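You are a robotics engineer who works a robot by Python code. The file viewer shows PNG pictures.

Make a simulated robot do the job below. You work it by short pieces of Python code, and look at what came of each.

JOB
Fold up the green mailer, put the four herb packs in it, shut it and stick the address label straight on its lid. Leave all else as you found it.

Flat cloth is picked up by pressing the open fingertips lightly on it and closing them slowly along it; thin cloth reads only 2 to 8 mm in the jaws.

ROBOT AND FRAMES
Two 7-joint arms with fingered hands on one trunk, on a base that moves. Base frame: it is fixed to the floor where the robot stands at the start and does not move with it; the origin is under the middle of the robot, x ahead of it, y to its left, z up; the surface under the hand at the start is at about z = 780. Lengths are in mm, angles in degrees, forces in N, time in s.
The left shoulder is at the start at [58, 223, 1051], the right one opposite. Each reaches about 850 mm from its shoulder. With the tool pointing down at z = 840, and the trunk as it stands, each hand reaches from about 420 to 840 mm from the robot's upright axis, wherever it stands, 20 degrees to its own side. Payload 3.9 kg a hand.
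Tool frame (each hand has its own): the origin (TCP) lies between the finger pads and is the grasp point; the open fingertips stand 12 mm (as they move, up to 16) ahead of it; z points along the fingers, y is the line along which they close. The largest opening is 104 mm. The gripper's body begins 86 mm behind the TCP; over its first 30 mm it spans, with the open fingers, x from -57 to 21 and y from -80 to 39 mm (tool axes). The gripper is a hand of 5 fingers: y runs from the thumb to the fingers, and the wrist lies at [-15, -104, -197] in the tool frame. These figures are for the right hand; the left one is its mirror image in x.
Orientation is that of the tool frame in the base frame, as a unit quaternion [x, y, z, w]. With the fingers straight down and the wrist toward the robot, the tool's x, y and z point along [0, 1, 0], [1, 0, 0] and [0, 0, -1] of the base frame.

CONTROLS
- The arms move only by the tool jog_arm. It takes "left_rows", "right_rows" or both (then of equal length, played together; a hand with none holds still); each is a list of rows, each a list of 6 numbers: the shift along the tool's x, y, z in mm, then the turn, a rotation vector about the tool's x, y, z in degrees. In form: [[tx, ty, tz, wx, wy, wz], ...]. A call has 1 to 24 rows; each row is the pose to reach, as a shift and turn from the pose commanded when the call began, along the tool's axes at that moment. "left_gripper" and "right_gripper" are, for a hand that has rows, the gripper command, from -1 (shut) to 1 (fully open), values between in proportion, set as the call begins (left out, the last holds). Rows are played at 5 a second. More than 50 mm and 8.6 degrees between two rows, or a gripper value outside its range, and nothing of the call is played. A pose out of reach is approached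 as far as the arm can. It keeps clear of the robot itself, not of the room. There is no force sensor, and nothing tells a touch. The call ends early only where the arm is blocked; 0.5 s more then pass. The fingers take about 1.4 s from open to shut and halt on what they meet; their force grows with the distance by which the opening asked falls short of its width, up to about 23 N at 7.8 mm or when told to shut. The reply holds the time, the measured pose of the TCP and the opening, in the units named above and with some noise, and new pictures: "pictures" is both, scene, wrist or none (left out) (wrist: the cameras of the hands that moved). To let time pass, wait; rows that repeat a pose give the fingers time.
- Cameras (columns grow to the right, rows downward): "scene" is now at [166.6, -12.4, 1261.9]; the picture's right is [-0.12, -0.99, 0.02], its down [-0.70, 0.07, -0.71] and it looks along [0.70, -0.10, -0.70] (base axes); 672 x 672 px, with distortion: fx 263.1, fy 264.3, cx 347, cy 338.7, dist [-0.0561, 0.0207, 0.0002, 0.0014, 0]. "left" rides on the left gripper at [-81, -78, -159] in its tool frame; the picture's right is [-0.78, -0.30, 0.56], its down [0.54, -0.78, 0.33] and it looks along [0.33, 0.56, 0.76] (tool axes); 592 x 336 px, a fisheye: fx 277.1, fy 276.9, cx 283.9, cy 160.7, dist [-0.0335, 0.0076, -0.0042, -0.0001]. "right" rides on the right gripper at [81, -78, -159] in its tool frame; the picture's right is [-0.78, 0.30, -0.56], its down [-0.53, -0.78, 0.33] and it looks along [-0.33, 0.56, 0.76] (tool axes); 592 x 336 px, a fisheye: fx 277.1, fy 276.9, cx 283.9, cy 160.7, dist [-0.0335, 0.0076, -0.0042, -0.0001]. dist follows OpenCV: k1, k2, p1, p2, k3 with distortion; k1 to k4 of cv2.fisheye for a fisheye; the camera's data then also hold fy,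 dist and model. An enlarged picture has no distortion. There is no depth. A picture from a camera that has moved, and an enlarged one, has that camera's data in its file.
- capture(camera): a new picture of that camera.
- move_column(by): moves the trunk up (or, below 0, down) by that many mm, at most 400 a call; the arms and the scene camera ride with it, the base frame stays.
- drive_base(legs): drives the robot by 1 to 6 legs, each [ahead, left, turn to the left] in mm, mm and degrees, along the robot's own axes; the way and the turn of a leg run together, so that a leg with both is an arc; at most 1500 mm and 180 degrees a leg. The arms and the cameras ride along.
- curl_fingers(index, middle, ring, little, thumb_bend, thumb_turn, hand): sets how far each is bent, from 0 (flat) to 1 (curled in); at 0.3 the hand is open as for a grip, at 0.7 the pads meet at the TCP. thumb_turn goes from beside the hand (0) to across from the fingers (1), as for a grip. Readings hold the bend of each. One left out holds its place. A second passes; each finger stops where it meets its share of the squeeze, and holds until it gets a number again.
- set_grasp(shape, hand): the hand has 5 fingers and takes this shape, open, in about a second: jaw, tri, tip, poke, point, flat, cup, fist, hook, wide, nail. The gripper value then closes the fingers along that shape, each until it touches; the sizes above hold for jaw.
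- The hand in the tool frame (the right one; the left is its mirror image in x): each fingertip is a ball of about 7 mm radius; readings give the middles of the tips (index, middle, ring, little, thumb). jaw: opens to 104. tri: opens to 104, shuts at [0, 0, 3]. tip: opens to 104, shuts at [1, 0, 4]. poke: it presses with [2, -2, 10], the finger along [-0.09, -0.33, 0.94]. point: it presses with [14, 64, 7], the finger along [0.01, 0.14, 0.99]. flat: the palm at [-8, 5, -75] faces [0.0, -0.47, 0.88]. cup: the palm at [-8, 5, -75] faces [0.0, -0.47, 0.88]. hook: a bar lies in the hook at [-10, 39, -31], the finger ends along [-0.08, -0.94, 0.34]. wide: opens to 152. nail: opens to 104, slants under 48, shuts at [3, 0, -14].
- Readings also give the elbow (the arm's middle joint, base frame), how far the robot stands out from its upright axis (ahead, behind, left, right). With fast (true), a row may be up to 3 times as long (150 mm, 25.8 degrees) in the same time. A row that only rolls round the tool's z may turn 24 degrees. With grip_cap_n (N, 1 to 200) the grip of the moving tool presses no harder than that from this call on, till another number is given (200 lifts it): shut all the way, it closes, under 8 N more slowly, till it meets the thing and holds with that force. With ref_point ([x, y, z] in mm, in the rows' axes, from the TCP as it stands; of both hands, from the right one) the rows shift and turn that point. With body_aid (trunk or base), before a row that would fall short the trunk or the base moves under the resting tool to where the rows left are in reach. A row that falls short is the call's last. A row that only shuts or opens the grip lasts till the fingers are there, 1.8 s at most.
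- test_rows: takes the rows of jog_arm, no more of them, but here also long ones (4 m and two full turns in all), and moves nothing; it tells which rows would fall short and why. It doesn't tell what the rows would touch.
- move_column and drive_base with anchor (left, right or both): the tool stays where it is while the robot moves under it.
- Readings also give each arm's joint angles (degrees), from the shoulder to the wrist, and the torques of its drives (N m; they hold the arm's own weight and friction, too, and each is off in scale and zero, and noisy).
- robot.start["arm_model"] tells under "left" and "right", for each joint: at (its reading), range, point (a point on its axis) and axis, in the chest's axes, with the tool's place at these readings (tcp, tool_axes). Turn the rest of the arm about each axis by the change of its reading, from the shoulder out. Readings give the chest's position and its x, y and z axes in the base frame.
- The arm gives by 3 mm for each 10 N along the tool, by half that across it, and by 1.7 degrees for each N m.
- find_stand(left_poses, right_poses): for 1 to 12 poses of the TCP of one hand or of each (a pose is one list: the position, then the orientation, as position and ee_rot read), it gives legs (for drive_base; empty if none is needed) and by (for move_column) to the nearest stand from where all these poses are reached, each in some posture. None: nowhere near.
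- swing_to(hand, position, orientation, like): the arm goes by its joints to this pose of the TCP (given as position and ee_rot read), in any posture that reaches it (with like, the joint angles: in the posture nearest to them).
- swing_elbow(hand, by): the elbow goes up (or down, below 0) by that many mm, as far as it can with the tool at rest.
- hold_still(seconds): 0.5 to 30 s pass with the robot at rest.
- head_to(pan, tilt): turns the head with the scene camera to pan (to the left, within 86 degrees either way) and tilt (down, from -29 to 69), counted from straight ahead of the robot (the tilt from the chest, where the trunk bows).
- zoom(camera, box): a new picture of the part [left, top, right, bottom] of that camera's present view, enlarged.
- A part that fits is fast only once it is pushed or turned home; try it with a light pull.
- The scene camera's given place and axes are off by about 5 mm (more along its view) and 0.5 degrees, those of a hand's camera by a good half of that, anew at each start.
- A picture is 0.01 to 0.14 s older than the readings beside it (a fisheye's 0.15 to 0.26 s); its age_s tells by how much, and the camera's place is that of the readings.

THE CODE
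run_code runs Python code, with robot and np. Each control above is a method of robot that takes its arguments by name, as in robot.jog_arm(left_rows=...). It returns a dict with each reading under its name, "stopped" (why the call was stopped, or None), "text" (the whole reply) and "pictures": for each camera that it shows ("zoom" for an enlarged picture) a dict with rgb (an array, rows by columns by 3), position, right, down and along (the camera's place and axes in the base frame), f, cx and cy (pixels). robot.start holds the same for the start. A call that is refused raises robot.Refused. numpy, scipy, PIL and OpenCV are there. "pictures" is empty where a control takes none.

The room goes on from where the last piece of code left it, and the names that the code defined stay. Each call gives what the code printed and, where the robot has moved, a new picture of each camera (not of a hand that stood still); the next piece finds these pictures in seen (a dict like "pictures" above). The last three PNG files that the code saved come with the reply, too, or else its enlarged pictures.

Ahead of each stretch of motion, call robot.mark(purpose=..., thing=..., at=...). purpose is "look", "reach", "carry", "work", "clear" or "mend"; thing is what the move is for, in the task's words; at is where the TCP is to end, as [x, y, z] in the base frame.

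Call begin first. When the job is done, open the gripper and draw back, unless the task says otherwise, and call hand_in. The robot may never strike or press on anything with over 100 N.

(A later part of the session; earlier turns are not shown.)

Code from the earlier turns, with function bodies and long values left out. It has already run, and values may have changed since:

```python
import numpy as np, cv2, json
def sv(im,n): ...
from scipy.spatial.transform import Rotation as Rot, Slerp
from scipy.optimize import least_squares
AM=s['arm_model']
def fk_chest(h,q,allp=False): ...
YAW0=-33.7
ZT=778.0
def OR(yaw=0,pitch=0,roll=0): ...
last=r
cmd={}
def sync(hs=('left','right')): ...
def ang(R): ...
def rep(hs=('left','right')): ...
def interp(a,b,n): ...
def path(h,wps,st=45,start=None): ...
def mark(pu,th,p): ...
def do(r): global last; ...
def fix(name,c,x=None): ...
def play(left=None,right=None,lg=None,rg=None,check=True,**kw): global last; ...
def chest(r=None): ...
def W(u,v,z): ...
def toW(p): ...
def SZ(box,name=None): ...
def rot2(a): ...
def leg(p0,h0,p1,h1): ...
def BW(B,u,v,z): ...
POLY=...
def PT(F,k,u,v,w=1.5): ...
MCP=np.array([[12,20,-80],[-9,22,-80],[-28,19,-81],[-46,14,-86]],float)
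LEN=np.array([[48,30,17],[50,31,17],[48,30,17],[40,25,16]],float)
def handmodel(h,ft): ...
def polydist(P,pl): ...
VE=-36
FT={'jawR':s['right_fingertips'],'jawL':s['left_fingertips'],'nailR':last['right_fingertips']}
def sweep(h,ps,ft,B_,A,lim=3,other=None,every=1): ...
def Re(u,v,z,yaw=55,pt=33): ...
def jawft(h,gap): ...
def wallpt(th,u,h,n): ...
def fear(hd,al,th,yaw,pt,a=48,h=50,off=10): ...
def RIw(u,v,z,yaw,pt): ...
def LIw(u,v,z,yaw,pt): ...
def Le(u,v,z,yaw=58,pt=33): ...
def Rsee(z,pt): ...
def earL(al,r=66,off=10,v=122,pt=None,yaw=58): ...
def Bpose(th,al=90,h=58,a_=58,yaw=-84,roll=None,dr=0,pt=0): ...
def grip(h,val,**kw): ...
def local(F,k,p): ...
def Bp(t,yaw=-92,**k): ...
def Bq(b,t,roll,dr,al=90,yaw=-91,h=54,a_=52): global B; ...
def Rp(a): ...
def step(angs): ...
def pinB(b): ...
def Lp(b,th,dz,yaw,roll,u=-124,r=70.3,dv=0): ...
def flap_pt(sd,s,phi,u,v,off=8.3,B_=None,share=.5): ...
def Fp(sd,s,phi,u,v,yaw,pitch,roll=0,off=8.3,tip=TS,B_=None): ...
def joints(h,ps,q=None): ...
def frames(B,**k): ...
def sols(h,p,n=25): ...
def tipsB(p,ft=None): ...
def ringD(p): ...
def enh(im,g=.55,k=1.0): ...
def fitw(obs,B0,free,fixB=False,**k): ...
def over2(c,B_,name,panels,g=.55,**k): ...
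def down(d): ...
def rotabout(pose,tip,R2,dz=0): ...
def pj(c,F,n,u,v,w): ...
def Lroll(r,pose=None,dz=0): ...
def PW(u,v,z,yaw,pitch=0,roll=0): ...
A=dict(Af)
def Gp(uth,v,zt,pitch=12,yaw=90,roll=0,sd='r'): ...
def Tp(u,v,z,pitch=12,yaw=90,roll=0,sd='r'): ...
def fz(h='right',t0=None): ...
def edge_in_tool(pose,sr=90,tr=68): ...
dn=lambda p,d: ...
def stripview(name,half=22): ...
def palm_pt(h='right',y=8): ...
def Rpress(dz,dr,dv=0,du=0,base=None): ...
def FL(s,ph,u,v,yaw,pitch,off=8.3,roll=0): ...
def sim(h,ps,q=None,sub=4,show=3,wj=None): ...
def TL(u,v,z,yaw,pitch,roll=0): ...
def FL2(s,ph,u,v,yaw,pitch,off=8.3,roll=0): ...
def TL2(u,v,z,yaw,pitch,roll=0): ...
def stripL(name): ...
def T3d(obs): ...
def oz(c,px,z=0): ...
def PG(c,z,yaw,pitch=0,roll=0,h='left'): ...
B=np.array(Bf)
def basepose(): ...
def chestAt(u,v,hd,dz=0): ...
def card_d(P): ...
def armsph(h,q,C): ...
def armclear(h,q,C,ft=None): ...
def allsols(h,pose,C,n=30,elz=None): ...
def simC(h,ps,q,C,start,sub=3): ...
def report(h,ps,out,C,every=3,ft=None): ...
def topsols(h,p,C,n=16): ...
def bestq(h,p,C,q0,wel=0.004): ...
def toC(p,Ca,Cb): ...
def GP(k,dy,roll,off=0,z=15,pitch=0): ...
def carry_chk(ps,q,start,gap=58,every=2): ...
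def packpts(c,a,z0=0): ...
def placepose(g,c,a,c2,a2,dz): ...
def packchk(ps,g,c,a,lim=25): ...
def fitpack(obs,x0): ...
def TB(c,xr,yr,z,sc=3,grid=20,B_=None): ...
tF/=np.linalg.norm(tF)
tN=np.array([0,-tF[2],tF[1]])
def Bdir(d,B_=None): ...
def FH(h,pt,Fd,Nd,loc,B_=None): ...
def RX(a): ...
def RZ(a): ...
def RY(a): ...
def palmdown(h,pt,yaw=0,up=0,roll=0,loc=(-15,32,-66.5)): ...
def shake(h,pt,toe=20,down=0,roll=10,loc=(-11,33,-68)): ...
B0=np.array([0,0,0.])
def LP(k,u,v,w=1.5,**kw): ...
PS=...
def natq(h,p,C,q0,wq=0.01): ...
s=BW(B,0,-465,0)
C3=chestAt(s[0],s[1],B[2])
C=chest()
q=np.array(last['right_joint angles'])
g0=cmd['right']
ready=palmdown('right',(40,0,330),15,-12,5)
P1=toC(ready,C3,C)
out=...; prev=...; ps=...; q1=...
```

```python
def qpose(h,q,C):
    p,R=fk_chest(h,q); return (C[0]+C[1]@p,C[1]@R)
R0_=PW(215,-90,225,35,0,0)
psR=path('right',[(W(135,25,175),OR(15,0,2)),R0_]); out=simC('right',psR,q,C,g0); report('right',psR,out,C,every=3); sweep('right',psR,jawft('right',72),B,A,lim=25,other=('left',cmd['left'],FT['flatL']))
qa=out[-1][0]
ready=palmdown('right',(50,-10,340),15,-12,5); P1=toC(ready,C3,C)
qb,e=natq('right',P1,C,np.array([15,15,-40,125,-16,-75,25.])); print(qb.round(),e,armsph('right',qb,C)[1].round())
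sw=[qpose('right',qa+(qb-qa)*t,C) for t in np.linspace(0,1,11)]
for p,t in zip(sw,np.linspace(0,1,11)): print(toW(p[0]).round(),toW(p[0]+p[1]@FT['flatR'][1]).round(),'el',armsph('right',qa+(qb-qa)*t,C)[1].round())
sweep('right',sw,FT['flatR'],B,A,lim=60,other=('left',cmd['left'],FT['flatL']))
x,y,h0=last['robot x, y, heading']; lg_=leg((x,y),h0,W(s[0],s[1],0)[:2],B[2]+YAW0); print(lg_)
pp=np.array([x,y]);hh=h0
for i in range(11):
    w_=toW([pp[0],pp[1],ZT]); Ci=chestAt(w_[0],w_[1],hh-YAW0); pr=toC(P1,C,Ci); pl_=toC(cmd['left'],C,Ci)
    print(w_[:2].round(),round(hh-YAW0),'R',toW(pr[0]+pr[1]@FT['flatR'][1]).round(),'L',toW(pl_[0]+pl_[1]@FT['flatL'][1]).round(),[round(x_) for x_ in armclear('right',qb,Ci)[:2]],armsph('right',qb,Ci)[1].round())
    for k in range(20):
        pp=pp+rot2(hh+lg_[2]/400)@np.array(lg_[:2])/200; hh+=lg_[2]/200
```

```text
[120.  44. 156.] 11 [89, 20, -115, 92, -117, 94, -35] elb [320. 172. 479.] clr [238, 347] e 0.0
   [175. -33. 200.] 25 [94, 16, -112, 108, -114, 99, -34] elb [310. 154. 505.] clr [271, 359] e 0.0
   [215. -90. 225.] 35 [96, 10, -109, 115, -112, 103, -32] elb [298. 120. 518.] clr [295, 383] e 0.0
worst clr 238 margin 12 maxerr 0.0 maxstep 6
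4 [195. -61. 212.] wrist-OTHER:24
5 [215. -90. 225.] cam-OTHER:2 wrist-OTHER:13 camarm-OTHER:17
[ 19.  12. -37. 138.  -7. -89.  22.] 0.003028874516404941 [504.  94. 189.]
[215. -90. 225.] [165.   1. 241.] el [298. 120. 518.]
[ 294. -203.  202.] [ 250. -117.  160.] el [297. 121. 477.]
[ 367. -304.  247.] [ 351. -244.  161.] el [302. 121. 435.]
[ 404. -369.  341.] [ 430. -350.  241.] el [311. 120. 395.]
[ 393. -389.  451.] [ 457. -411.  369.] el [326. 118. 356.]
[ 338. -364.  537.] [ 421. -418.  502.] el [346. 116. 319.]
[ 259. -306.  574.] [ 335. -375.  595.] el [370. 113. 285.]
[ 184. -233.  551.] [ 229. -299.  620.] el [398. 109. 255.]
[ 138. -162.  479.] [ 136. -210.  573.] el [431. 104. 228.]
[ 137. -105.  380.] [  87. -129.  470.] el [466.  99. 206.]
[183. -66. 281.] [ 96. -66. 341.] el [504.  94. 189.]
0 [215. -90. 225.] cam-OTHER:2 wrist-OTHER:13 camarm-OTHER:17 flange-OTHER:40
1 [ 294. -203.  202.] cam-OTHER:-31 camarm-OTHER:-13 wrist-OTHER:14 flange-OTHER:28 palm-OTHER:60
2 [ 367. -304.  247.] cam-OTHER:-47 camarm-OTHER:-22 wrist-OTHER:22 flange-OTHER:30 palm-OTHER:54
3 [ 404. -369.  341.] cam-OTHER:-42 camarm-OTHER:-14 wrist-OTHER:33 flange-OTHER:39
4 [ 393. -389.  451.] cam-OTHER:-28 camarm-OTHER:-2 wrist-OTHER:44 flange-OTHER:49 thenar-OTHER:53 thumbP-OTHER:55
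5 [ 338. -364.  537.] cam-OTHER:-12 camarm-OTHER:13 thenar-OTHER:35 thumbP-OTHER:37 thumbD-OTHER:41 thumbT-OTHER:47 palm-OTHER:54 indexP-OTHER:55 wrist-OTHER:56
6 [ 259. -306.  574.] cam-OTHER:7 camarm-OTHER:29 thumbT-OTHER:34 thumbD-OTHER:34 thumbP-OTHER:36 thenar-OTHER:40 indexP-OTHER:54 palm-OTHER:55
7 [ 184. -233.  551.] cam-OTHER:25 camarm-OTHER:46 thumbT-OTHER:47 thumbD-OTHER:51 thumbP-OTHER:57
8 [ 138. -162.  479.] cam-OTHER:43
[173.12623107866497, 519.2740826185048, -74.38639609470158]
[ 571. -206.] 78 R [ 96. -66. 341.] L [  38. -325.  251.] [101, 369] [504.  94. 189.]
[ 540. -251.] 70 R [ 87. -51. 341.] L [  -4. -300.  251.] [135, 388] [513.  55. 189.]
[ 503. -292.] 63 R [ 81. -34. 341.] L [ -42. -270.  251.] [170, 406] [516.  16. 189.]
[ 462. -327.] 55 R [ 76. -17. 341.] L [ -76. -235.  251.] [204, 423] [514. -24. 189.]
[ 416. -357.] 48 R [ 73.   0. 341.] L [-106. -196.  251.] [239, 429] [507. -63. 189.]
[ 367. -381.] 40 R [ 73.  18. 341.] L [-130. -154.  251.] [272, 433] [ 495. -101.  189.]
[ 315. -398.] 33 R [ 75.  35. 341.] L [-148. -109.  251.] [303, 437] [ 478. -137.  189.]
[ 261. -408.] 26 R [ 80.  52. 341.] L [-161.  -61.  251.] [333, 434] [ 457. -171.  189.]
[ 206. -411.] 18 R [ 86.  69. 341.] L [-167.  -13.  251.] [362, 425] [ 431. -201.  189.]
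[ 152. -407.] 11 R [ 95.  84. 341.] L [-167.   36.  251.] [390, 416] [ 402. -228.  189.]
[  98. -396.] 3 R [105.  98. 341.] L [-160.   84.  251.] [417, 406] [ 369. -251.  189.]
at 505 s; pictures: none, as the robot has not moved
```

```python
def chainsim(h,poses,q,C,start,show=True,sub=2):
    rg=np.array(AM[h]['range']); prev=start
    for p in poses:
        ps=path(h,[p],start=prev); out=simC(h,ps,q,C,prev,sub); qs=np.array([q]+[x for x,e in out]); q=out[-1][0]; prev=p
        if show: print('  ',toW(p[0]).round(),q.round().astype(int).tolist(),'el',armsph(h,q,C)[1].round(),'mg',round(np.minimum(qs-rg[:,0],rg[:,1]-qs).min()),'err',round(max(e for x,e in out),1),'minq6',round(np.abs(qs[:,5]).min()),'step',round(np.abs(np.diff(qs,axis=0)).max()))
    return q
TIP=(-11,72,-69.5)
def closeposes(h):
    sg=1 if h=='right' else -1; k='dr' if sg>0 else 'dl'
    return [shake(h,LP(k,sg*200,279)+[0,-40,0],25),shake(h,LP(k,sg*188,279),25),shake(h,LP(k,sg*146,279,0,**{k:90}),20,loc=TIP),shake(h,LP(k,sg*146,279,0,lid=68,**{k:90}),20,52,loc=TIP)]
for yawh,up in ((60,-40),(45,-55),(75,-25)):
    hold=palmdown('right',(126,-40,84),yawh,up,0,loc=(-11,70,-71)); rdy=(hold[0]+(W(30,-60,110)-W(0,0,0)),hold[1]); P1=toC(rdy,C3,C)
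    print('hold',yawh,up,toW(P1[0]).round(),ang(P1[1]).round())
    q1=chainsim('right',[(W(135,15,180),OR(20,0,2)),P1],q,C,g0)
    q1=chainsim('right',[hold,rdy]+closeposes('right')+[palmdown('right',(200,60,170),40,-55,0),palmdown('right',(15,90,80),15,-68,0)],q1,C3,rdy)
ql=np.array(last['left_joint angles']); print('left')
Ls=[palmdown('left',LP('tk',-20,397)+[0,0,20],-10,-12,5),palmdown('left',LP('tk',-20,397,0,tk=100,lid=8),-10,8,5)]+closeposes('left')+[palmdown('left',LP('tk',0,370,-7,tk=60,lid=60),-15,-35,0,loc=(-11,72,-76.5)),palmdown('left',LP('tk',0,370,-7,tk=100,lid=72),-15,-20,0,loc=(-11,72,-76.5)),palmdown('left',(0,-55,84),-15,-15,0,loc=(-11,66,-69))]
chainsim('left',Ls,ql,C3,toC(cmd['left'],C,C3));
```

```text
hold 60 -40 [324.  87. 185.] [138.  -2.   0.]
   [135.  15. 180.] [92, 20, -114, 99, -117, 94, -38] el [319. 172. 496.] mg 21 err 0.0 minq6 92 step 6
   [324.  87. 185.] [118, 73, -147, 134, -113, 30, -172] el [575. 339. 526.] mg 0 err 14.7 minq6 28 step 23
   [284. -20.  75.] [95, 54, -141, 111, -117, 11, -169] el [ 564. -153.  491.] mg 0 err 5.5 minq6 11 step 9
   [314. -80. 185.] [118, 73, -147, 134, -113, 30, -172] el [ 624. -254.  526.] mg 0 err 14.7 minq6 11 step 9
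   [224.  76. 197.] [-3, 15, 5, 101, -90, 43, -172] el [ 404. -362.  173.] mg 0 err 29.1 minq6 6 step 61
   [209. 115. 197.] [4, 15, 0, 94, -90, 40, -172] el [ 404. -323.  177.] mg 0 err 3.2 minq6 40 step 7
   [149.  49. 200.] [-9, 7, -4, 110, -106, 31, -165] el [ 363. -399.  166.] mg 0 err 0.0 minq6 31 step 10
   [153. -15. 179.] [-3, 2, 1, 125, -143, 88, -103] el [ 331. -370.  162.] mg 7 err 0.0 minq6 31 step 15
   [307.  76. 158.] [83, 53, -101, 98, -99, 55, -172] el [ 556. -147.  462.] mg 0 err 0.1 minq6 55 step 44
   [91. 84. 85.] [76, 11, -102, 67, -102, 66, -135] el [345. -55. 408.] mg 0 err 0.0 minq6 55 step 10
hold 45 -55 [338.  65. 211.] [123. -17.  -0.]
   [135.  15. 180.] [92, 20, -114, 99, -117, 94, -38] el [319. 172. 496.] mg 21 err 0.0 minq6 92 step 6
   [338.  65. 211.] [117, 64, -136, 138, -109, 50, -148] el [527. 327. 549.] mg 6 err 0.0 minq6 50 step 13
   [266. -39. 101.] [96, 48, -133, 118, -122, 38, -140] el [ 539. -128.  502.] mg 6 err 0.0 minq6 38 step 8
   [296. -99. 211.] [116, 64, -135, 138, -109, 50, -149] el [ 600. -211.  546.] mg 6 err 0.0 minq6 38 step 7
   [224.  76. 197.] [-3, 15, 5, 101, -90, 43, -172] el [ 404. -362.  173.] mg 0 err 3.3 minq6 15 step 48
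   [209. 115. 197.] [4, 15, 0, 94, -90, 40, -172] el [ 404. -323.  177.] mg 0 err 3.2 minq6 40 step 7
   [149.  49. 200.] [-9, 7, -4, 110, -106, 31, -165] el [ 363. -399.  166.] mg 0 err 0.0 minq6 31 step 10
   [153. -15. 179.] [-3, 2, 1, 125, -143, 88, -103] el [ 331. -370.  162.] mg 7 err 0.0 minq6 31 step 15
   [307.  76. 158.] [83, 53, -101, 98, -99, 55, -172] el [ 556. -147.  462.] mg 0 err 0.1 minq6 55 step 44
   [91. 84. 85.] [76, 11, -102, 67, -102, 66, -135] el [345. -55. 408.] mg 0 err 0.0 minq6 55 step 10
hold 75 -25 [302.  99. 159.] [153.  13.  -0.]
   [135.  15. 180.] [92, 20, -114, 99, -117, 94, -38] el [319. 172. 496.] mg 21 err 0.0 minq6 92 step 6
   [302.  99. 159.] [105, 73, -147, 126, -133, 4, -172] el [568. 339. 501.] mg 0 err 56.9 minq6 4 step 53
   [289.   5.  49.] [88, 50, -143, 92, -162, -25, -136] el [ 551. -141.  466.] mg 0 err 27.1 minq6 4 step 34
   [319. -55. 159.] [101, 72, -147, 115, -164, -17, -142] el [ 620. -241.  495.] mg 0 err 50.8 minq6 17 step 9
   [224.  76. 197.] [68, 58, -118, 100, -93, -42, -117] el [ 578. -187.  410.] mg 0 err 37.7 minq6 17 step 10
   [209. 115. 197.] [69, 53, -117, 93, -92, -41, -113] el [ 557. -163.  405.] mg 29 err 0.0 minq6 41 step 7
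   [149.  49. 200.] [63, 51, -116, 110, -69, -49, -145] el [ 550. -165.  381.] mg 27 err 0.0 minq6 41 step 17
   [153. -15. 179.] [94, 51, -136, 125, -2, -25, -156] el [ 552. -141.  490.] mg 11 err 0.0 minq6 25 step 10
   [307.  76. 158.] [105, 46, -132, 98, -87, 38, -171] el [ 530. -125.  538.] mg 0 err 15.9 minq6 2 step 84
   [91. 84. 85.] [89, 5, -127, 67, -80, 51, -134] el [313. -44. 474.] mg 1 err 0.0 minq6 38 step 11
left
   [ 50. 129. 276.] [45, 17, -53, 112, 0, -81, 45] el [-220. -170.  272.] mg 10 err 0.0 minq6 81 step 6
   [ 58.  51. 156.] [20, 24, -67, 111, -51, -62, 74] el [-248. -291.  203.] mg 28 err 0.0 minq6 62 step 14
   [-79.  59. 197.] [7, 48, -33, 100, -11, 12, 134] el [-362. -365.  264.] mg 27 err 0.0 minq6 2 step 8
   [-69.  99. 197.] [17, 45, -39, 93, -12, 12, 136] el [-351. -326.  261.] mg 36 err 0.0 minq6 12 step 9
   [ -2.  40. 200.] [2, 36, -33, 110, -18, -3, 129] el [-313. -383.  219.] mg 34 err 0.0 minq6 3 step 9
   [  1. -23. 179.] [30, 57, -60, 125, 42, -42, 133] el [-396. -306.  326.] mg 19 err 0.0 minq6 3 step 10
   [  67. -125.  140.] [51, 26, -96, 136, 9, -99, 87] el [-266. -170.  297.] mg 8 err 0.0 minq6 42 step 5
   [  68. -105.   53.] [43, 28, -110, 121, -23, -86, 97] el [-272. -205.  267.] mg 8 err 0.0 minq6 86 step 16
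   [ 69. -69.  34.] [44, 27, -110, 113, -28, -80, 101] el [-268. -203.  266.] mg 23 err 0.0 minq6 80 step 8
at 505 s; pictures: none, as the robot has not moved
```

```python
import time
def handpts(h,p,ft):
    S,N=handmodel(h,ft); return toW(p[0]+S[:,:3]@p[1].T),S[:,3]
def boxclr(P,r,A_=None,B_=None):
    F=frames(B if B_ is None else B_,**(A if A_ is None else A_)); d=np.hypot(np.maximum(P[:,2],0),np.maximum(VE-P[:,1],0))-r; m=d.min()
    for k in ('lid','tk','dr','dl','f','sr','sl'):
        Q=(P-F[k][:3,3])@F[k][:3,:3]; m=min(m,(np.hypot(polydist(Q[:,:2],POLY[k]),np.maximum(abs(Q[:,2]-1.5)-1.5,0))-r).min())
    return m
SfR,_=handmodel('right',FT['flatR']); SfL,_=handmodel('left',FT['flatL'])
LP3=toC(cmd['left'],C,C3); PL=toW(LP3[0]+SfL[:,:3]@LP3[1].T)
ready=palmdown('right',(70,-40,300),15,-5,5)
qb,e=natq('right',ready,C3,np.array([10,10,-35,125,-25,-60,30.])); print(qb.round(),toW(ready[0]).round())
res=[]; t0=time.time(); rs=np.random.default_rng(1)
while time.time()-t0<50:
    x=np.array([rs.uniform(170,400),rs.uniform(-140,40),rs.uniform(150,280),rs.uniform(-70,40),rs.uniform(-10,45),rs.uniform(-50,20)])
    S3=PW(*x); Sc=toC(S3,C3,C); mid=(W(130,20,175),OR(15,0,2))
    ps=interp(g0,mid,2)+interp(mid,Sc,8); out=simC('right',ps,q,C,g0,1); qa=out[-1][0]
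    if max(e for _,e in out)>1: continue
    sw=[qpose('right',qa+(qb-qa)*t,C3) for t in np.linspace(0,1,11)]; Pp=np.array([p[0] for p in sw]); d=Pp[-1]-Pp[0]
    tt=np.clip((Pp-Pp[0])@d/(d@d),0,1); dev=np.linalg.norm(Pp-Pp[0]-tt[:,None]*d,axis=1).max(); sink=min(Pp[0,2],Pp[-1,2])-Pp[:,2].min()
    L=np.linalg.norm(np.diff(Pp,axis=0),axis=1).sum(); cl=1e9; co=1e9
    for p in sw:
        P=toW(p[0]+SfR[:,:3]@p[1].T); cl=min(cl,boxclr(P,SfR[:,3])); co=min(co,(np.linalg.norm(P[:,None]-PL,axis=2)-SfL[:,3]-SfR[:,3][:,None]).min())
    Pc=toW(Sc[0]+SfR[:,:3]@Sc[1].T)
    res.append((dev,sink,L,cl,co,boxclr(Pc,SfR[:,3]),x,qa))
print(len(res))
for r_ in sorted(res,key=lambda r:r[0]+0.1*r[2]+max(0,r[1]-40)*3+max(0,70-r[3])*3+max(0,50-r[5])*3)[:8]: print(np.round(r_[:6]),r_[6].round(),r_[7].round())
```

```text
[  1.  19. -37. 140. -17. -67.  26.] [147.  -7. 235.]
72
[301.   0. 847.  80.  -5.  60.] [269.  20. 259.  33.  15.   1.] [ 126.   65. -147.  133. -155.   29. -101.]
[257.  14. 862.  70.  14.  36.] [391. -10. 220. -40.  -1.  18.] [ 104.   80. -126.  139. -147.   71.  -58.]
[311.   0. 827.  70. -23.  93.] [222.  -1. 242.  25.  -2.  10.] [ 116.   54. -133.  129. -124.   37. -107.]
[284.   0. 738.  52. -15.  82.] [245.  30. 276.  39.  -8.   8.] [ 119.   53. -128.  116.  -85.   40. -156.]
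[222.   0. 726. 101.   3.  -1.] [392. -68. 188.  23.  -3.   1.] [ 113.   94. -135.  135. -125.   45. -147.]
[334.   0. 908.  58.  -3. 107.] [204.   8. 239.  17.   1.   6.] [ 108.   49. -124.  131. -135.   53.  -90.]
[ 342.   44. 1100.  101.   15.   74.] [392. -58. 259. -64.  11. -11.] [ 107.   48. -122.  135. -111.  115.  -33.]
[ 363.   35. 1069.  101.    6.   50.] [ 329. -108.  202.  -69.    4.  -21.] [  94.   35. -118.  128.  -97.  113.  -21.]
at 505 s; pictures: none, as the robot has not moved
```

```python
wl=np.array([-15,-104,-197.])
def straighten(q,start,wtarget,q6end,n):
    ps=[];qs=[];prev=start; w0=start[0]+start[1]@wl; d6=(q6end-q[5])/n
    for i in range(1,n+1):
        qq=q.copy(); qq[5]+=d6; R=qpose('right',qq,C)[1]; w_=w0+(wtarget-w0)*min(1,i/n*1.0); p=(w_-R@wl,R)
        q=simC('right',[p],q,C,prev,2)[0][0]; prev=p; ps.append(p); qs.append(q)
    return ps,qs
ps0=path('right',[(W(135,35,170),OR(15,0,2))]); q1=simC('right',ps0,q,C,g0)[-1][0]
ready=palmdown('right',(60,-20,335),15,-8,5); P1=toC(ready,C3,C); print('ready wrist',toW(P1[0]+P1[1]@wl).round(),'now',toW(ps0[-1][0]+ps0[-1][1]@wl).round())
for wt_ in ((300,0,380),(330,-30,400),(280,30,360)):
    ps1,qs=straighten(q1,ps0[-1],W(*wt_),-18,15)
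    ps2=path('right',[P1],start=ps1[-1]); out=simC('right',ps2,qs[-1],C,ps1[-1]); allp=ps0+ps1+ps2
    print(wt_)
    for p,qq in list(zip(ps1+ps2,qs+[o[0] for o in out]))[::3]+[(P1,out[-1][0])]: print('  ',toW(p[0]).round(),ang(p[1]).round(),qq.round().astype(int).tolist(),armsph('right',qq,C)[1].round())
    PLc=toW(cmd['left'][0]+SfL[:,:3]@cmd['left'][1].T)
    print('  box',round(min(boxclr(toW(p[0]+SfR[:,:3]@p[1].T),SfR[:,3]) for p in allp[2:])),'other',round(min((np.linalg.norm(toW(p[0]+SfR[:,:3]@p[1].T)[:,None]-PLc,axis=2)-SfL[:,3]-SfR[:,3][:,None]).min() for p in allp)),'err',round(max(e for _,e in out),1))
    chainsim('right',PS['right'][:2]+closeposes('right')+PS['right'][5:],out[-1][0],C3,ready)
```

```text
ready wrist [378. -43. 393.] now [183. -60. 366.]
(300, 0, 380)
   [132.  13. 163.] [17. -6.  6.] [90, 23, -112, 99, -118, 89, -36] [329. 188. 483.]
   [131. -58. 163.] [ 23. -23.  18.] [86, 28, -107, 105, -122, 71, -36] [347. 212. 464.]
   [ 143. -128.  195.] [ 24. -41.  31.] [81, 33, -102, 111, -126, 54, -37] [367. 233. 444.]
   [ 169. -183.  253.] [ 20. -61.  45.] [77, 38, -97, 117, -128, 35, -39] [389. 251. 425.]
   [ 208. -212.  331.] [  6. -89.  56.] [72, 42, -92, 122, -128, 16, -41] [412. 266. 411.]
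   [ 236. -204.  380.] [   1. -101.   65.] [76, 46, -95, 126, -129, 5, -45] [427. 282. 432.]
   [ 227. -173.  357.] [ 54. -41.  66.] [89, 49, -102, 129, -131, 17, -52] [433. 292. 483.]
   [ 217. -142.  334.] [83. -5. 51.] [96, 49, -105, 133, -139, 34, -58] [434. 292. 508.]
   [ 207. -111.  311.] [92. 11. 31.] [99, 46, -108, 138, -151, 52, -63] [419. 281. 520.]
   [197. -80. 288.] [94. 23.  9.] [90, 41, -106, 140, -164, 75, -76] [397. 266. 485.]
   [191. -59. 273.] [93. 30. -5.] [124, 5, -147, 139, -164, 80, -35] [338.  91. 661.]
  box 41 other 49 err 8.8
   [ 88. 131. 256.] [120, 2, -146, 111, -156, 58, -43] el [302. -80. 640.] mg 0 err 2.0 minq6 58 step 10
   [ 88.  52. 156.] [94, -9, -147, 111, -164, 101, -34] el [237. -54. 498.] mg 0 err 34.9 minq6 58 step 16
   [224.  76. 197.] [14, 53, -45, 100, -151, -14, -81] el [ 569. -294.  292.] mg 0 err 121.6 minq6 2 step 115
   [209. 115. 197.] [23, 49, -51, 93, -153, -14, -77] el [ 552. -258.  289.] mg 11 err 0.0 minq6 14 step 9
   [149.  49. 200.] [0, 35, -30, 110, -160, 3, -90] el [ 497. -344.  215.] mg 4 err 0.0 minq6 3 step 13
   [153. -15. 179.] [8, 42, -30, 125, -134, 57, -68] el [ 530. -308.  247.] mg 4 err 0.0 minq6 3 step 9
   [  99. -123.  140.] [68, 23, -111, 136, -164, 95, -76] el [412. -81. 369.] mg 0 err 0.0 minq6 57 step 18
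   [  95. -103.   53.] [82, -8, -147, 120, -164, 94, -34] el [247. -57. 430.] mg 0 err 23.7 minq6 87 step 45
   [ 90. -68.  34.] [81, -8, -147, 112, -164, 91, -36] el [246. -60. 420.] mg 0 err 36.7 minq6 91 step 8
(330, -30, 400)
   [134.  11. 164.] [17. -6.  6.] [90, 23, -112, 100, -118, 89, -36] [329. 188. 483.]
   [140. -67. 168.] [ 23. -23.  18.] [86, 28, -107, 107, -122, 73, -35] [345. 210. 465.]
   [ 161. -143.  203.] [ 24. -41.  30.] [82, 32, -101, 114, -126, 56, -34] [363. 229. 445.]
   [ 197. -205.  264.] [ 20. -62.  42.] [77, 36, -95, 121, -129, 40, -34] [382. 244. 425.]
   [ 247. -241.  343.] [  8. -90.  52.] [71, 39, -90, 128, -131, 23, -34] [402. 255. 405.]
   [ 280. -237.  393.] [   5. -101.   60.] [75, 43, -91, 132, -130, 13, -38] [414. 271. 423.]
   [ 262. -201.  369.] [ 47. -52.  63.] [90, 46, -100, 134, -128, 22, -48] [420. 284. 487.]
   [ 244. -166.  345.] [ 77. -14.  52.] [98, 47, -104, 136, -133, 35, -56] [423. 284. 518.]
   [ 226. -130.  321.] [90.  6. 34.] [101, 44, -108, 139, -144, 51, -60] [414. 275. 533.]
   [208. -94. 297.] [94. 19. 15.] [101, 39, -114, 141, -158, 68, -65] [392. 257. 535.]
   [191. -59. 273.] [93. 30. -5.] [124, 5, -147, 139, -164, 80, -35] [338.  91. 661.]
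   [191. -59. 273.] [93. 30. -5.] [124, 5, -147, 139, -164, 80, -35] [338.  91. 661.]
  box 43 other -6 err 8.8
   [ 88. 131. 256.] [120, 2, -146, 111, -156, 58, -43] el [302. -80. 640.] mg 0 err 2.0 minq6 58 step 10
   [ 88.  52. 156.] [94, -9, -147, 111, -164, 101, -34] el [237. -54. 498.] mg 0 err 34.9 minq6 58 step 16
   [224.  76. 197.] [14, 53, -45, 100, -151, -14, -81] el [ 569. -294.  292.] mg 0 err 121.6 minq6 2 step 115
   [209. 115. 197.] [23, 49, -51, 93, -153, -14, -77] el [ 552. -258.  289.] mg 11 err 0.0 minq6 14 step 9
   [149.  49. 200.] [0, 35, -30, 110, -160, 3, -90] el [ 497. -344.  215.] mg 4 err 0.0 minq6 3 step 13
   [153. -15. 179.] [8, 42, -30, 125, -134, 57, -68] el [ 530. -308.  247.] mg 4 err 0.0 minq6 3 step 9
   [  99. -123.  140.] [68, 23, -111, 136, -164, 95, -76] el [412. -81. 369.] mg 0 err 0.0 minq6 57 step 18
   [  95. -103.   53.] [82, -8, -147, 120, -164, 94, -34] el [247. -57. 430.] mg 0 err 23.7 minq6 87 step 45
   [ 90. -68.  34.] [81, -8, -147, 112, -164, 91, -36] el [246. -60. 420.] mg 0 err 36.7 minq6 91 step 8
(280, 30, 360)
   [131.  15. 162.] [17. -6.  6.] [90, 23, -113, 99, -118, 88, -36] [329. 189. 482.]
   [125. -50. 158.] [ 23. -23.  18.] [86, 29, -108, 104, -123, 70, -38] [349. 215. 462.]
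   [ 131. -113.  186.] [ 24. -40.  32.] [81, 34, -102, 109, -126, 51, -40] [372. 238. 442.]
   [ 150. -161.  242.] [ 20. -60.  46.] [76, 39, -98, 113, -127, 31, -43] [396. 257. 425.]
   [ 180. -183.  317.] [  4. -88.  59.] [74, 44, -96, 117, -125, 10, -47] [420. 274. 418.]
   [ 206. -172.  365.] [  -3. -102.   68.] [78, 49, -99, 121, -128, -2, -49] [437. 290. 438.]
   [ 202. -148.  345.] [ 57. -35.  68.] [87, 52, -102, 126, -134, 13, -55] [446. 299. 474.]
   [ 199. -124.  325.] [85. -1. 52.] [92, 52, -104, 131, -143, 31, -61] [446. 300. 493.]
   [196. -99. 306.] [93. 14. 31.] [95, 48, -107, 136, -154, 51, -65] [429. 289. 504.]
   [193. -75. 286.] [94. 24.  9.] [83, 43, -99, 139, -164, 74, -83] [409. 273. 456.]
   [191. -59. 273.] [93. 30. -5.] [124, 5, -147, 139, -164, 80, -35] [338.  91. 661.]
  box 37 other 80 err 10.4
   [ 88. 131. 256.] [120, 2, -146, 111, -156, 58, -43] el [302. -80. 640.] mg 0 err 2.0 minq6 58 step 10
   [ 88.  52. 156.] [94, -9, -147, 111, -164, 101, -34] el [237. -54. 498.] mg 0 err 34.9 minq6 58 step 16
   [224.  76. 197.] [14, 53, -45, 100, -151, -14, -81] el [ 569. -294.  292.] mg 0 err 121.6 minq6 2 step 115
   [209. 115. 197.] [23, 49, -51, 93, -153, -14, -77] el [ 552. -258.  289.] mg 11 err 0.0 minq6 14 step 9
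   [149.  49. 200.] [0, 35, -30, 110, -160, 3, -90] el [ 497. -344.  215.] mg 4 err 0.0 minq6 3 step 13
   [153. -15. 179.] [8, 42, -30, 125, -134, 57, -68] el [ 530. -308.  247.] mg 4 err 0.0 minq6 3 step 9
   [  99. -123.  140.] [68, 23, -111, 136, -164, 95, -76] el [412. -81. 369.] mg 0 err 0.0 minq6 57 step 18
   [  95. -103.   53.] [82, -8, -147, 120, -164, 94, -34] el [247. -57. 430.] mg 0 err 23.7 minq6 87 step 45
   [ 90. -68.  34.] [81, -8, -147, 112, -164, 91, -36] el [246. -60. 420.] mg 0 err 36.7 minq6 91 step 8
at 505 s; pictures: none, as the robot has not moved
```

```python
qq=q.copy(); p_,R_=fk_chest('right',qq); qq[6]+=1; p2,R2=fk_chest('right',qq); ax=Rot.from_matrix(R_.T@R2).as_rotvec(); print('q7 axis in tool',(ax/np.linalg.norm(ax)).round(3))
def swingeval(qa,qb,Cx,PLx,n=9):
    sw=[qpose('right',qa+(qb-qa)*t,Cx) for t in np.linspace(0,1,n)]; Pp=np.array([p[0] for p in sw]); d=Pp[-1]-Pp[0]
    tt=np.clip((Pp-Pp[0])@d/(d@d),0,1); dev=np.linalg.norm(Pp-Pp[0]-tt[:,None]*d,axis=1).max(); sink=min(Pp[0,2],Pp[-1,2])-Pp[:,2].min()
    L=np.linalg.norm(np.diff(Pp,axis=0),axis=1).sum(); cl=1e9; co=1e9
    for p in sw:
        P=toW(p[0]+SfR[::3,:3]@p[1].T); cl=min(cl,boxclr(P,SfR[::3,3])); co=min(co,(np.linalg.norm(P[:,None]-PLx[::3],axis=2)-SfL[::3,3]-SfR[::3,3][:,None]).min())
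    return dev,sink,L,cl,co,toW(Pp)
ends=[]
for pt in ((230,-130,200),(260,-110,160),(200,-120,250),(290,-60,180)):
    for yw,up in ((50,-15),(30,-30),(20,0),(60,-40)):
        E=palmdown('right',pt,yw,up,0)
        for q0_ in ([14,56,-60,103,6,2,30],[40,60,-85,120,10,-20,60],[0,30,-35,120,0,-30,20]):
            qb,e=natq('right',E,C3,np.array(q0_,float))
            if e<1: ends.append((pt,yw,up,qb))
print(len(ends))
out_=[]
for r_ in res:
    if r_[5]<45: continue
    for en in ends[::2]:
        qa=r_[7]; qb=en[3]
        sw=np.array([fk_chest('right',qa+(qb-qa)*t)[0] for t in np.linspace(0,1,7)]); out_.append((np.linalg.norm(np.diff(sw,axis=0),axis=1).sum(),r_[6],qa,en))
out_.sort(key=lambda x:x[0])
for o in out_[:10]:
    ev_=swingeval(o[2],o[3][3],C3,PL); print(np.round(ev_[:5]),o[1].round(),o[2].round(),o[3][:3],o[3][3].round())
```

```text
q7 axis in tool [0.  0.6 0.8]
45
[ 34.  28. 149. 144. 270.] [392. -58. 259. -64.  11. -11.] [ 107.   48. -122.  135. -111.  115.  -33.] ((200, -120, 250), 60, -40) [ 33.  86. -47. 133. -92.  49. 163.]
[ 69.  37. 162. 142. 209.] [ 329. -108.  202.  -69.    4.  -21.] [  94.   35. -118.  128.  -97.  113.  -21.] ((200, -120, 250), 60, -40) [ 33.  86. -47. 133. -92.  49. 163.]
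[ 80.  27. 174. 148. 228.] [319. -90. 242. -46.   8. -12.] [ 103.   35. -120.  142. -112.  113.  -30.] ((200, -120, 250), 60, -40) [ 33.  86. -47. 133. -92.  49. 163.]
[ 68.  37. 182. 145. 236.] [359. -79. 240. -46.   9. -23.] [ 104.   38. -125.  137. -112.  113.  -42.] ((200, -120, 250), 60, -40) [ 33.  86. -47. 133. -92.  49. 163.]
[ 42.  18. 184. 141. 197.] [233. -36. 255. -41.   6.   8.] [ 102.   31. -115.  139. -123.  105.  -25.] ((200, -120, 250), 60, -40) [ 33.  86. -47. 133. -92.  49. 163.]
[ 20.   9. 182. 123. 195.] [ 210. -127.  160.  -62.   -5.    8.] [  83.   22. -116.  138. -121.  109.    8.] ((200, -120, 250), 60, -40) [ 33.  86. -47. 133. -92.  49. 163.]
[ 55.  45. 208. 119. 112.] [230. -70. 219. -53.   5. -21.] [  95.   17. -113.  118.  -97.  115.  -31.] ((200, -120, 250), 60, -40) [ 33.  86. -47. 133. -92.  49. 163.]
[ 72.  48. 216. 141. 138.] [ 254. -129.  233.  -65.   -6.  -44.] [  95.   21. -114.  110.  -71.  115.  -36.] ((200, -120, 250), 60, -40) [ 33.  86. -47. 133. -92.  49. 163.]
[ 59.  51. 218. 116. 201.] [220. -32. 219. -21.  22.   7.] [  98.   20. -133.  141. -149.  111.  -23.] ((200, -120, 250), 60, -40) [ 33.  86. -47. 133. -92.  49. 163.]
[ 93.  38. 223. 142. 230.] [337. -53. 252. -30.  20. -24.] [ 107.   28. -133.  142. -126.  115.  -45.] ((200, -120, 250), 60, -40) [ 33.  86. -47. 133. -92.  49. 163.]
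at 505 s; pictures: none, as the robot has not moved
```

```python
S3=PW(233,-50,235,-45,4,6); Sc=toC(S3,C3,C); print(toW(Sc[0]).round(),ang(Sc[1]).round())
psR=path('right',[(W(135,35,170),OR(12,1,4)),Sc]); out=simC('right',psR,q,C,g0); qa=out[-1][0]; print(qa.round()); sweep('right',psR,jawft('right',72),B,A,lim=25,other=('left',cmd['left'],FT['flatL']))
for yw,up in ((60,-35),(45,-25),(45,-10)):
    hold=palmdown('right',(126,-40,84),yw,up,0,loc=(-11,66,-69.5)); E=(hold[0]+Bdir((45,-70,120)),hold[1])
    for q0_ in ([33,86,-47,133,-92,49,163],[14,56,-50,120,-30,10,90],[10,35,-35,125,0,-30,40]):
        qb,e=natq('right',E,C3,np.array(q0_,float)); ev_=swingeval(qa,qb,C3,PL); print(yw,up,qb.round(),round(e,1),np.round(ev_[:5]))
        if ev_[0]<170 and e<1: chainsim('right',[hold,E]+closeposes('right')+[shake('right',(200,-20,150),20,52,loc=TIP),palmdown('right',(160,110,150),40,-55,0),palmdown('right',(15,90,80),25,-62,0)],qb,C3,E)
```

```text
[274.  17. 235.] [29.  4.  6.]
[  99.   29. -115.  137. -120.  106.  -20.]
60 -35 [ 27.  86. -51. 131. -93.  36. 157.] 0.0 [ 62.  18. 200. 124. 192.]
   [279. -17.  65.] [28, 60, -57, 109, -108, 39, 155] el [ 590. -265.  339.] mg 13 err 0.0 minq6 36 step 7
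   [328. -85. 185.] [28, 86, -52, 131, -93, 36, 157] el [ 643. -326.  464.] mg 13 err 0.0 minq6 36 step 7
   [224.  76. 197.] [5, 45, -29, 100, -24, 13, 146] el [ 543. -321.  256.] mg 13 err 0.0 minq6 13 step 8
   [209. 115. 197.] [14, 43, -35, 93, -25, 13, 148] el [ 528. -283.  253.] mg 24 err 0.0 minq6 13 step 9
   [149.  49. 200.] [2, 37, -33, 110, -30, -4, 142] el [ 506. -335.  223.] mg 24 err 0.0 minq6 4 step 9
   [153. -15. 179.] [38, 59, -70, 125, 40, -38, 139] el [ 583. -237.  350.] mg 19 err 0.0 minq6 4 step 11
   [235.  -1. 222.] [46, 75, -71, 125, 66, -30, 119] el [ 625. -274.  421.] mg 18 err 0.0 minq6 30 step 11
   [265. 123. 138.] [70, 41, -83, 84, 74, -63, 3] el [ 507. -117.  402.] mg 19 err 0.0 minq6 30 step 14
   [104.  86.  77.] [66, 16, -88, 74, 62, -69, 36] el [376. -75. 362.] mg 39 err 0.0 minq6 63 step 10
60 -35 [ 21.  86. -45. 131. -94.  37. 157.] 0.0 [ 65.  18. 208. 124. 192.]
   [279. -17.  65.] [24, 59, -52, 109, -108, 41, 153] el [ 587. -272.  328.] mg 13 err 0.0 minq6 37 step 8
   [328. -85. 185.] [22, 86, -45, 131, -94, 37, 157] el [ 643. -327.  462.] mg 13 err 0.0 minq6 37 step 8
   [224.  76. 197.] [4, 44, -27, 100, -31, 14, 151] el [ 539. -325.  251.] mg 13 err 0.0 minq6 14 step 8
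   [209. 115. 197.] [13, 41, -33, 93, -32, 14, 153] el [ 524. -286.  248.] mg 19 err 0.0 minq6 14 step 9
   [149.  49. 200.] [2, 37, -34, 110, -36, -4, 149] el [ 508. -334.  224.] mg 19 err 0.0 minq6 4 step 9
   [153. -15. 179.] [42, 60, -74, 125, 38, -36, 142] el [ 585. -231.  359.] mg 19 err 0.0 minq6 4 step 11
   [235.  -1. 222.] [51, 75, -76, 125, 66, -28, 120] el [ 625. -271.  428.] mg 18 err 0.0 minq6 28 step 11
   [265. 123. 138.] [72, 42, -87, 84, 76, -61, 4] el [ 507. -115.  412.] mg 19 err 0.0 minq6 28 step 15
   [104.  86.  77.] [68, 16, -91, 74, 64, -67, 37] el [376. -71. 372.] mg 39 err 0.0 minq6 61 step 10
60 -35 [  6.  84. -29. 131.  86. -39. -23.] 0.0 [282.   0. 963. 136. 130.]
45 -25 [ 110.   95. -147.  135. -110.   15.  172.] 17.9 [ 49.  15. 195. 120. 192.]
45 -25 [  9.  91. -50. 138.  29. -16.  35.] 0.0 [244.   0. 685. 133. 176.]
45 -25 [  2.  91. -42. 138.  28. -16.  35.] 0.0 [246.   0. 689. 132. 177.]
45 -10 [ 11.  87. -64. 130. -86. -14. 140.] 0.0 [138.   7. 307. 106. 192.]
   [250. -25.  27.] [19, 61, -70, 104, -96, -9, 143] el [ 592. -293.  325.] mg 14 err 0.0 minq6 8 step 10
   [299. -92. 147.] [15, 87, -68, 130, -86, -14, 140] el [ 644. -338.  459.] mg 14 err 0.0 minq6 9 step 10
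   [224.  76. 197.] [3, 43, -25, 100, -37, 15, 156] el [ 534. -328.  246.] mg 0 err 17.1 minq6 5 step 92
   [209. 115. 197.] [12, 40, -31, 93, -38, 15, 158] el [ 519. -290.  243.] mg 14 err 0.0 minq6 15 step 9
   [149.  49. 200.] [3, 38, -35, 110, -42, -4, 154] el [ 510. -332.  225.] mg 14 err 0.0 minq6 4 step 10
   [153. -15. 179.] [45, 60, -78, 125, 37, -35, 144] el [ 586. -225.  366.] mg 16 err 0.0 minq6 4 step 12
   [235.  -1. 222.] [55, 75, -81, 125, 65, -27, 121] el [ 626. -268.  433.] mg 18 err 0.0 minq6 27 step 12
   [265. 123. 138.] [74, 42, -90, 84, 78, -59, 5] el [ 507. -112.  421.] mg 19 err 0.0 minq6 27 step 15
   [104.  86.  77.] [70, 16, -94, 74, 66, -65, 38] el [375. -68. 381.] mg 39 err 0.0 minq6 59 step 10
45 -10 [-40.  76.  -6. 130. -36.  -0.  84.] 0.0 [216.   0. 508. 119. 192.]
45 -10 [-40.  75.  -6. 130.   4.  -0.  44.] 0.0 [253.   0. 656. 125. 192.]
at 505 s; pictures: none, as the robot has not moved
```

```python
mark('clear','herb pack (rosemary)',Sc[0]); play(right=psR,grip_cap_n=200)
hold=palmdown('right',(126,-40,84),60,-35,0,loc=(-11,66,-69.5)); E=(hold[0]+Bdir((45,-70,120)),hold[1])
mark('reach','green mailer',E[0]); do(robot.set_grasp(shape='flat',hand='right'))
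x,y,h0=last['robot x, y, heading']; lg_=leg((x,y),h0,W(s[0],s[1],0)[:2],B[2]+YAW0)
do(robot.drive_base(legs=[lg_])); sync(); rep(); print(basepose(),s)
qa=np.array(last['right_joint angles']); qb,e=natq('right',E,chest(),np.array([27,86,-51,131,-93,36,157.]))
PL=toW(cmd['left'][0]+SfL[:,:3]@cmd['left'][1].T); print(qb.round(),np.round(swingeval(qa,qb,chest(),PL)[:5]))
```

```text
t 512.2 stopped None
left tcp [-129.9   -7.6  234.4] ypr [ 6.7 -0.3  0. ] err [0. 0. 0.] gap 0.0 bend [0.0, 0.0, 0.0, 0.03, 0.32, 0.0]
   tips [[-129.7, 89.7, 258.8], [-153.3, 96.7, 254.3], [-173.8, 86.2, 257.9], [-192.0, 58.7, 266.9], [-95.7, 54.2, 280.7]]
   q [27.3, 41.6, -29.9, 134.1, 27.6, -102.4, 51.2] elb [-341.  -265.8  281.2] tq [12.53, 6.39, 5.0, 3.19, -0.37, 0.62, -0.04]
right tcp [238.1 -49.  234.6] ypr [-46.5   4.    6.1] err [0. 0. 0.] gap 96.0 bend [0.0, 0.01, 0.0, 0.03, 0.32, 0.0]
   tips [[300.2, 22.1, 267.2], [320.6, 11.3, 255.5], [333.1, -8.8, 261.1], [328.5, -42.6, 266.6], [252.0, 13.6, 289.1]]
   q [101.6, 27.3, -118.3, 137.3, -119.4, 103.8, -18.1] elb [439.8 -74.1 545.9] tq [11.91, -0.69, 4.66, -0.53, -0.43, 0.88, 0.08]
(np.float64(96.1268357259677), np.float64(-390.31610847203854), np.float64(1.9856087251240666)) (np.float64(98.13832764540777), np.float64(-396.40260695954055), 0)
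[ 27.  85. -51. 130. -93.  38. 155.] [ 66.  15. 207. 125. 193.]
at 512 s; pictures: scene, right, left
```

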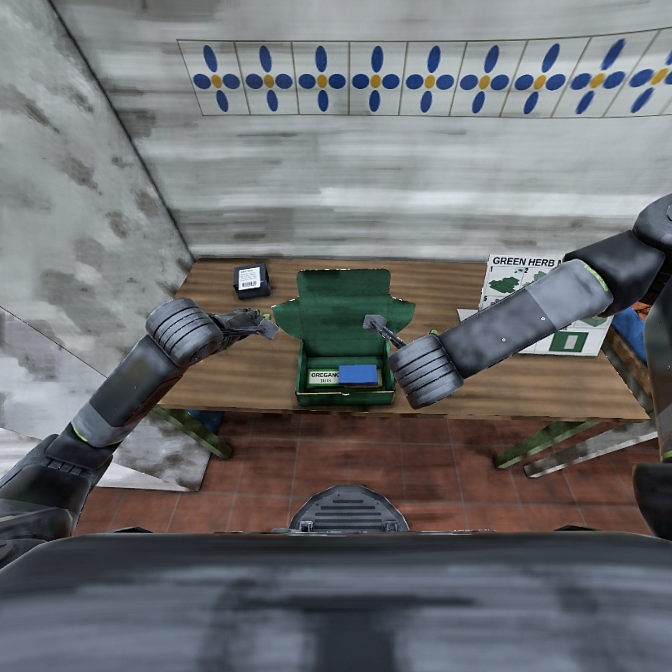

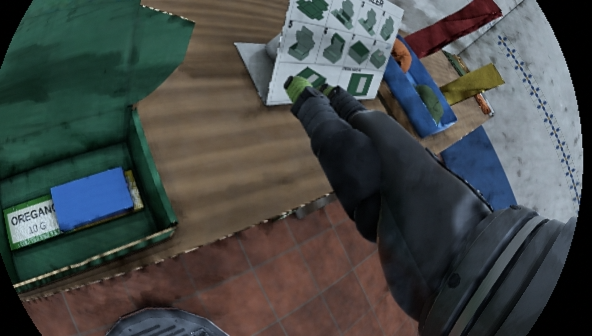

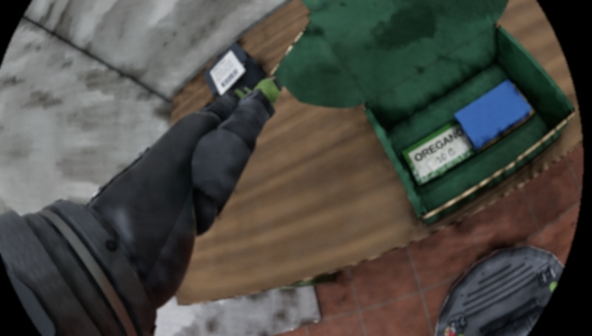

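```python
print(last['left_fingertips'],last['right_fingertips'])
lab1=fix('left',robot.zoom(camera='left',box=[195,35,285,125])['pictures']['zoom']); sv(lab1['rgb'],'a.png')
lab2=SZ([222,252,282,312],'b.png')
mark('reach','green mailer',E[0])
do(robot.swing_to(hand='right',position=E[0].tolist(),orientation=Rot.from_matrix(E[1]).as_quat().tolist(),like=qb.tolist())); sync(['right']); rep()
zs=SZ([262,250,428,416]); over2(zs,B,'c.png',['f','sr','sl','b','lid','dr','dl','tk'],g=.8,**A)
```

```text
[[-11.5, 96.5, -24.8], [11.2, 106.2, -20.4], [32.7, 98.1, -23.9], [54.0, 72.9, -32.8], [-41.1, 57.2, -46.6]] [[12.3, 96.0, -24.8], [-10.7, 102.7, -15.0], [-33.2, 98.5, -23.3], [-53.8, 72.5, -32.9], [41.5, 56.6, -46.5]]
t 516.8 stopped None
left tcp [-128.8   -7.   235.1] ypr [ 6.7 -0.1  0.2] err [1.1 0.6 0.7] gap 0.0 bend [0.0, 0.0, 0.0, 0.03, 0.32, 0.0]
   tips [[-128.5, 90.2, 259.7], [-152.2, 97.2, 255.3], [-172.6, 86.7, 258.9], [-190.8, 59.2, 268.0], [-94.5, 54.7, 281.4]]
   q [27.4, 41.6, -29.8, 134.2, 27.6, -102.5, 51.2] elb [-343.6 -267.1  278.3] tq [12.97, 6.26, 4.8, 3.2, -0.34, 0.63, -0.03]
right tcp [329.3 -84.4 184.8] ypr [63.4  2.8  0.2] err [0. 0. 0.] gap 96.0 bend [0.0, 0.01, 0.0, 0.03, 0.32, 0.0]
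   tips [[239.2, -53.0, 214.3], [243.0, -29.2, 204.8], [257.2, -11.1, 212.8], [290.1, -4.5, 221.1], [262.3, -97.1, 234.1]]
   q [28.5, 84.6, -51.8, 130.4, -93.3, 38.0, 155.8] elb [ 642.9 -327.4  459.2] tq [5.93, 8.58, 5.7, 0.79, 0.14, -0.72, 0.12]
at 517 s; pictures: scene, right, a.png, b.png, c.png
```

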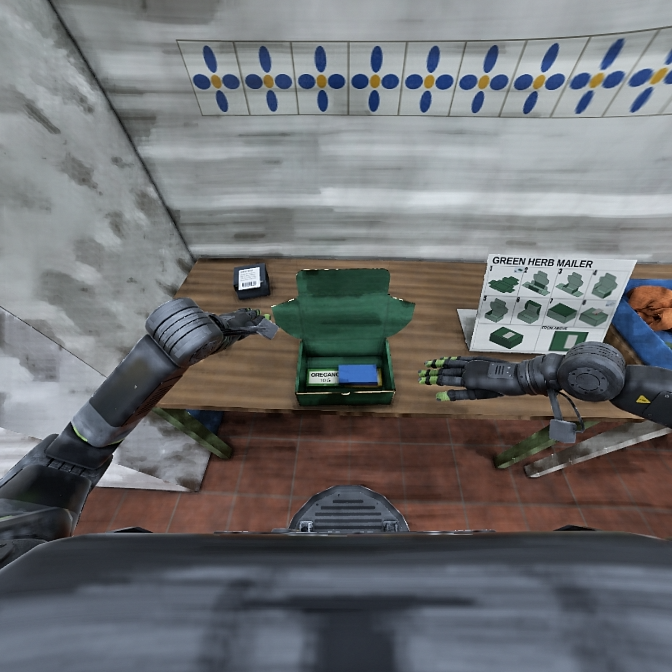

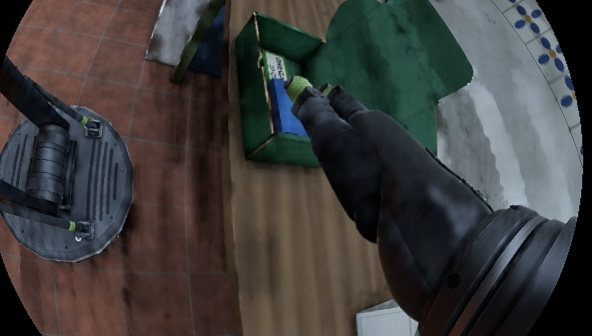

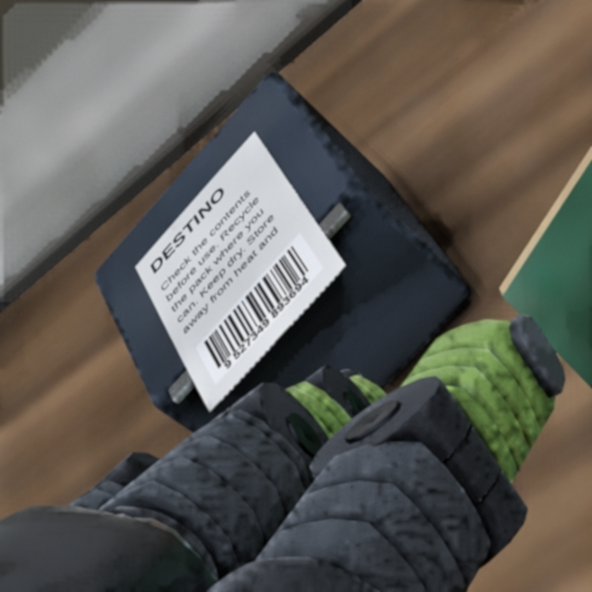

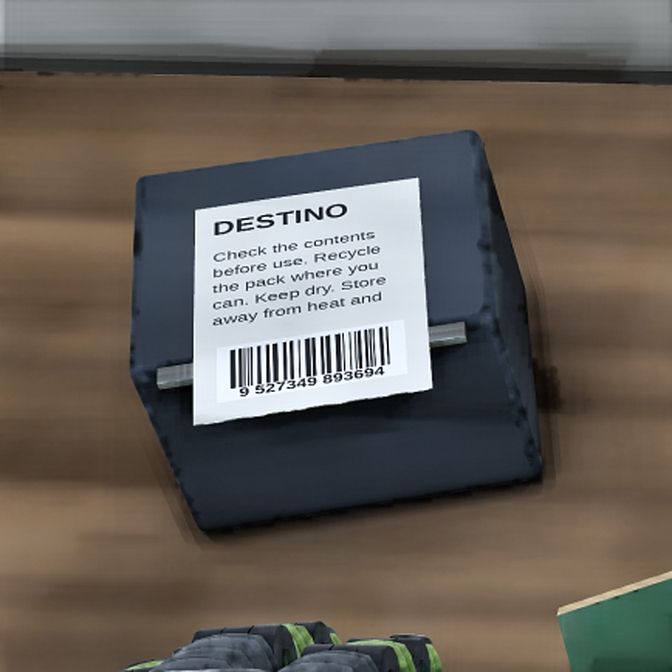

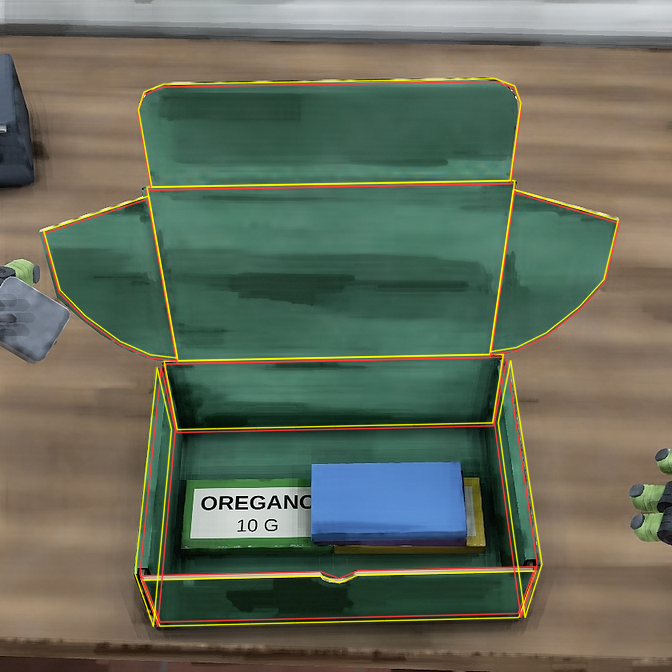

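```python
FT['flatL']=np.array(last['left_fingertips']); FT['flatR']=np.array(last['right_fingertips'])
z1=SZ([265,258,345,338],'a.png'); z2=SZ([345,258,425,338],'b.png'); z3=SZ([288,330,403,415],'c.png')
```

```text
at 517 s; pictures: a.png, b.png, c.png
```

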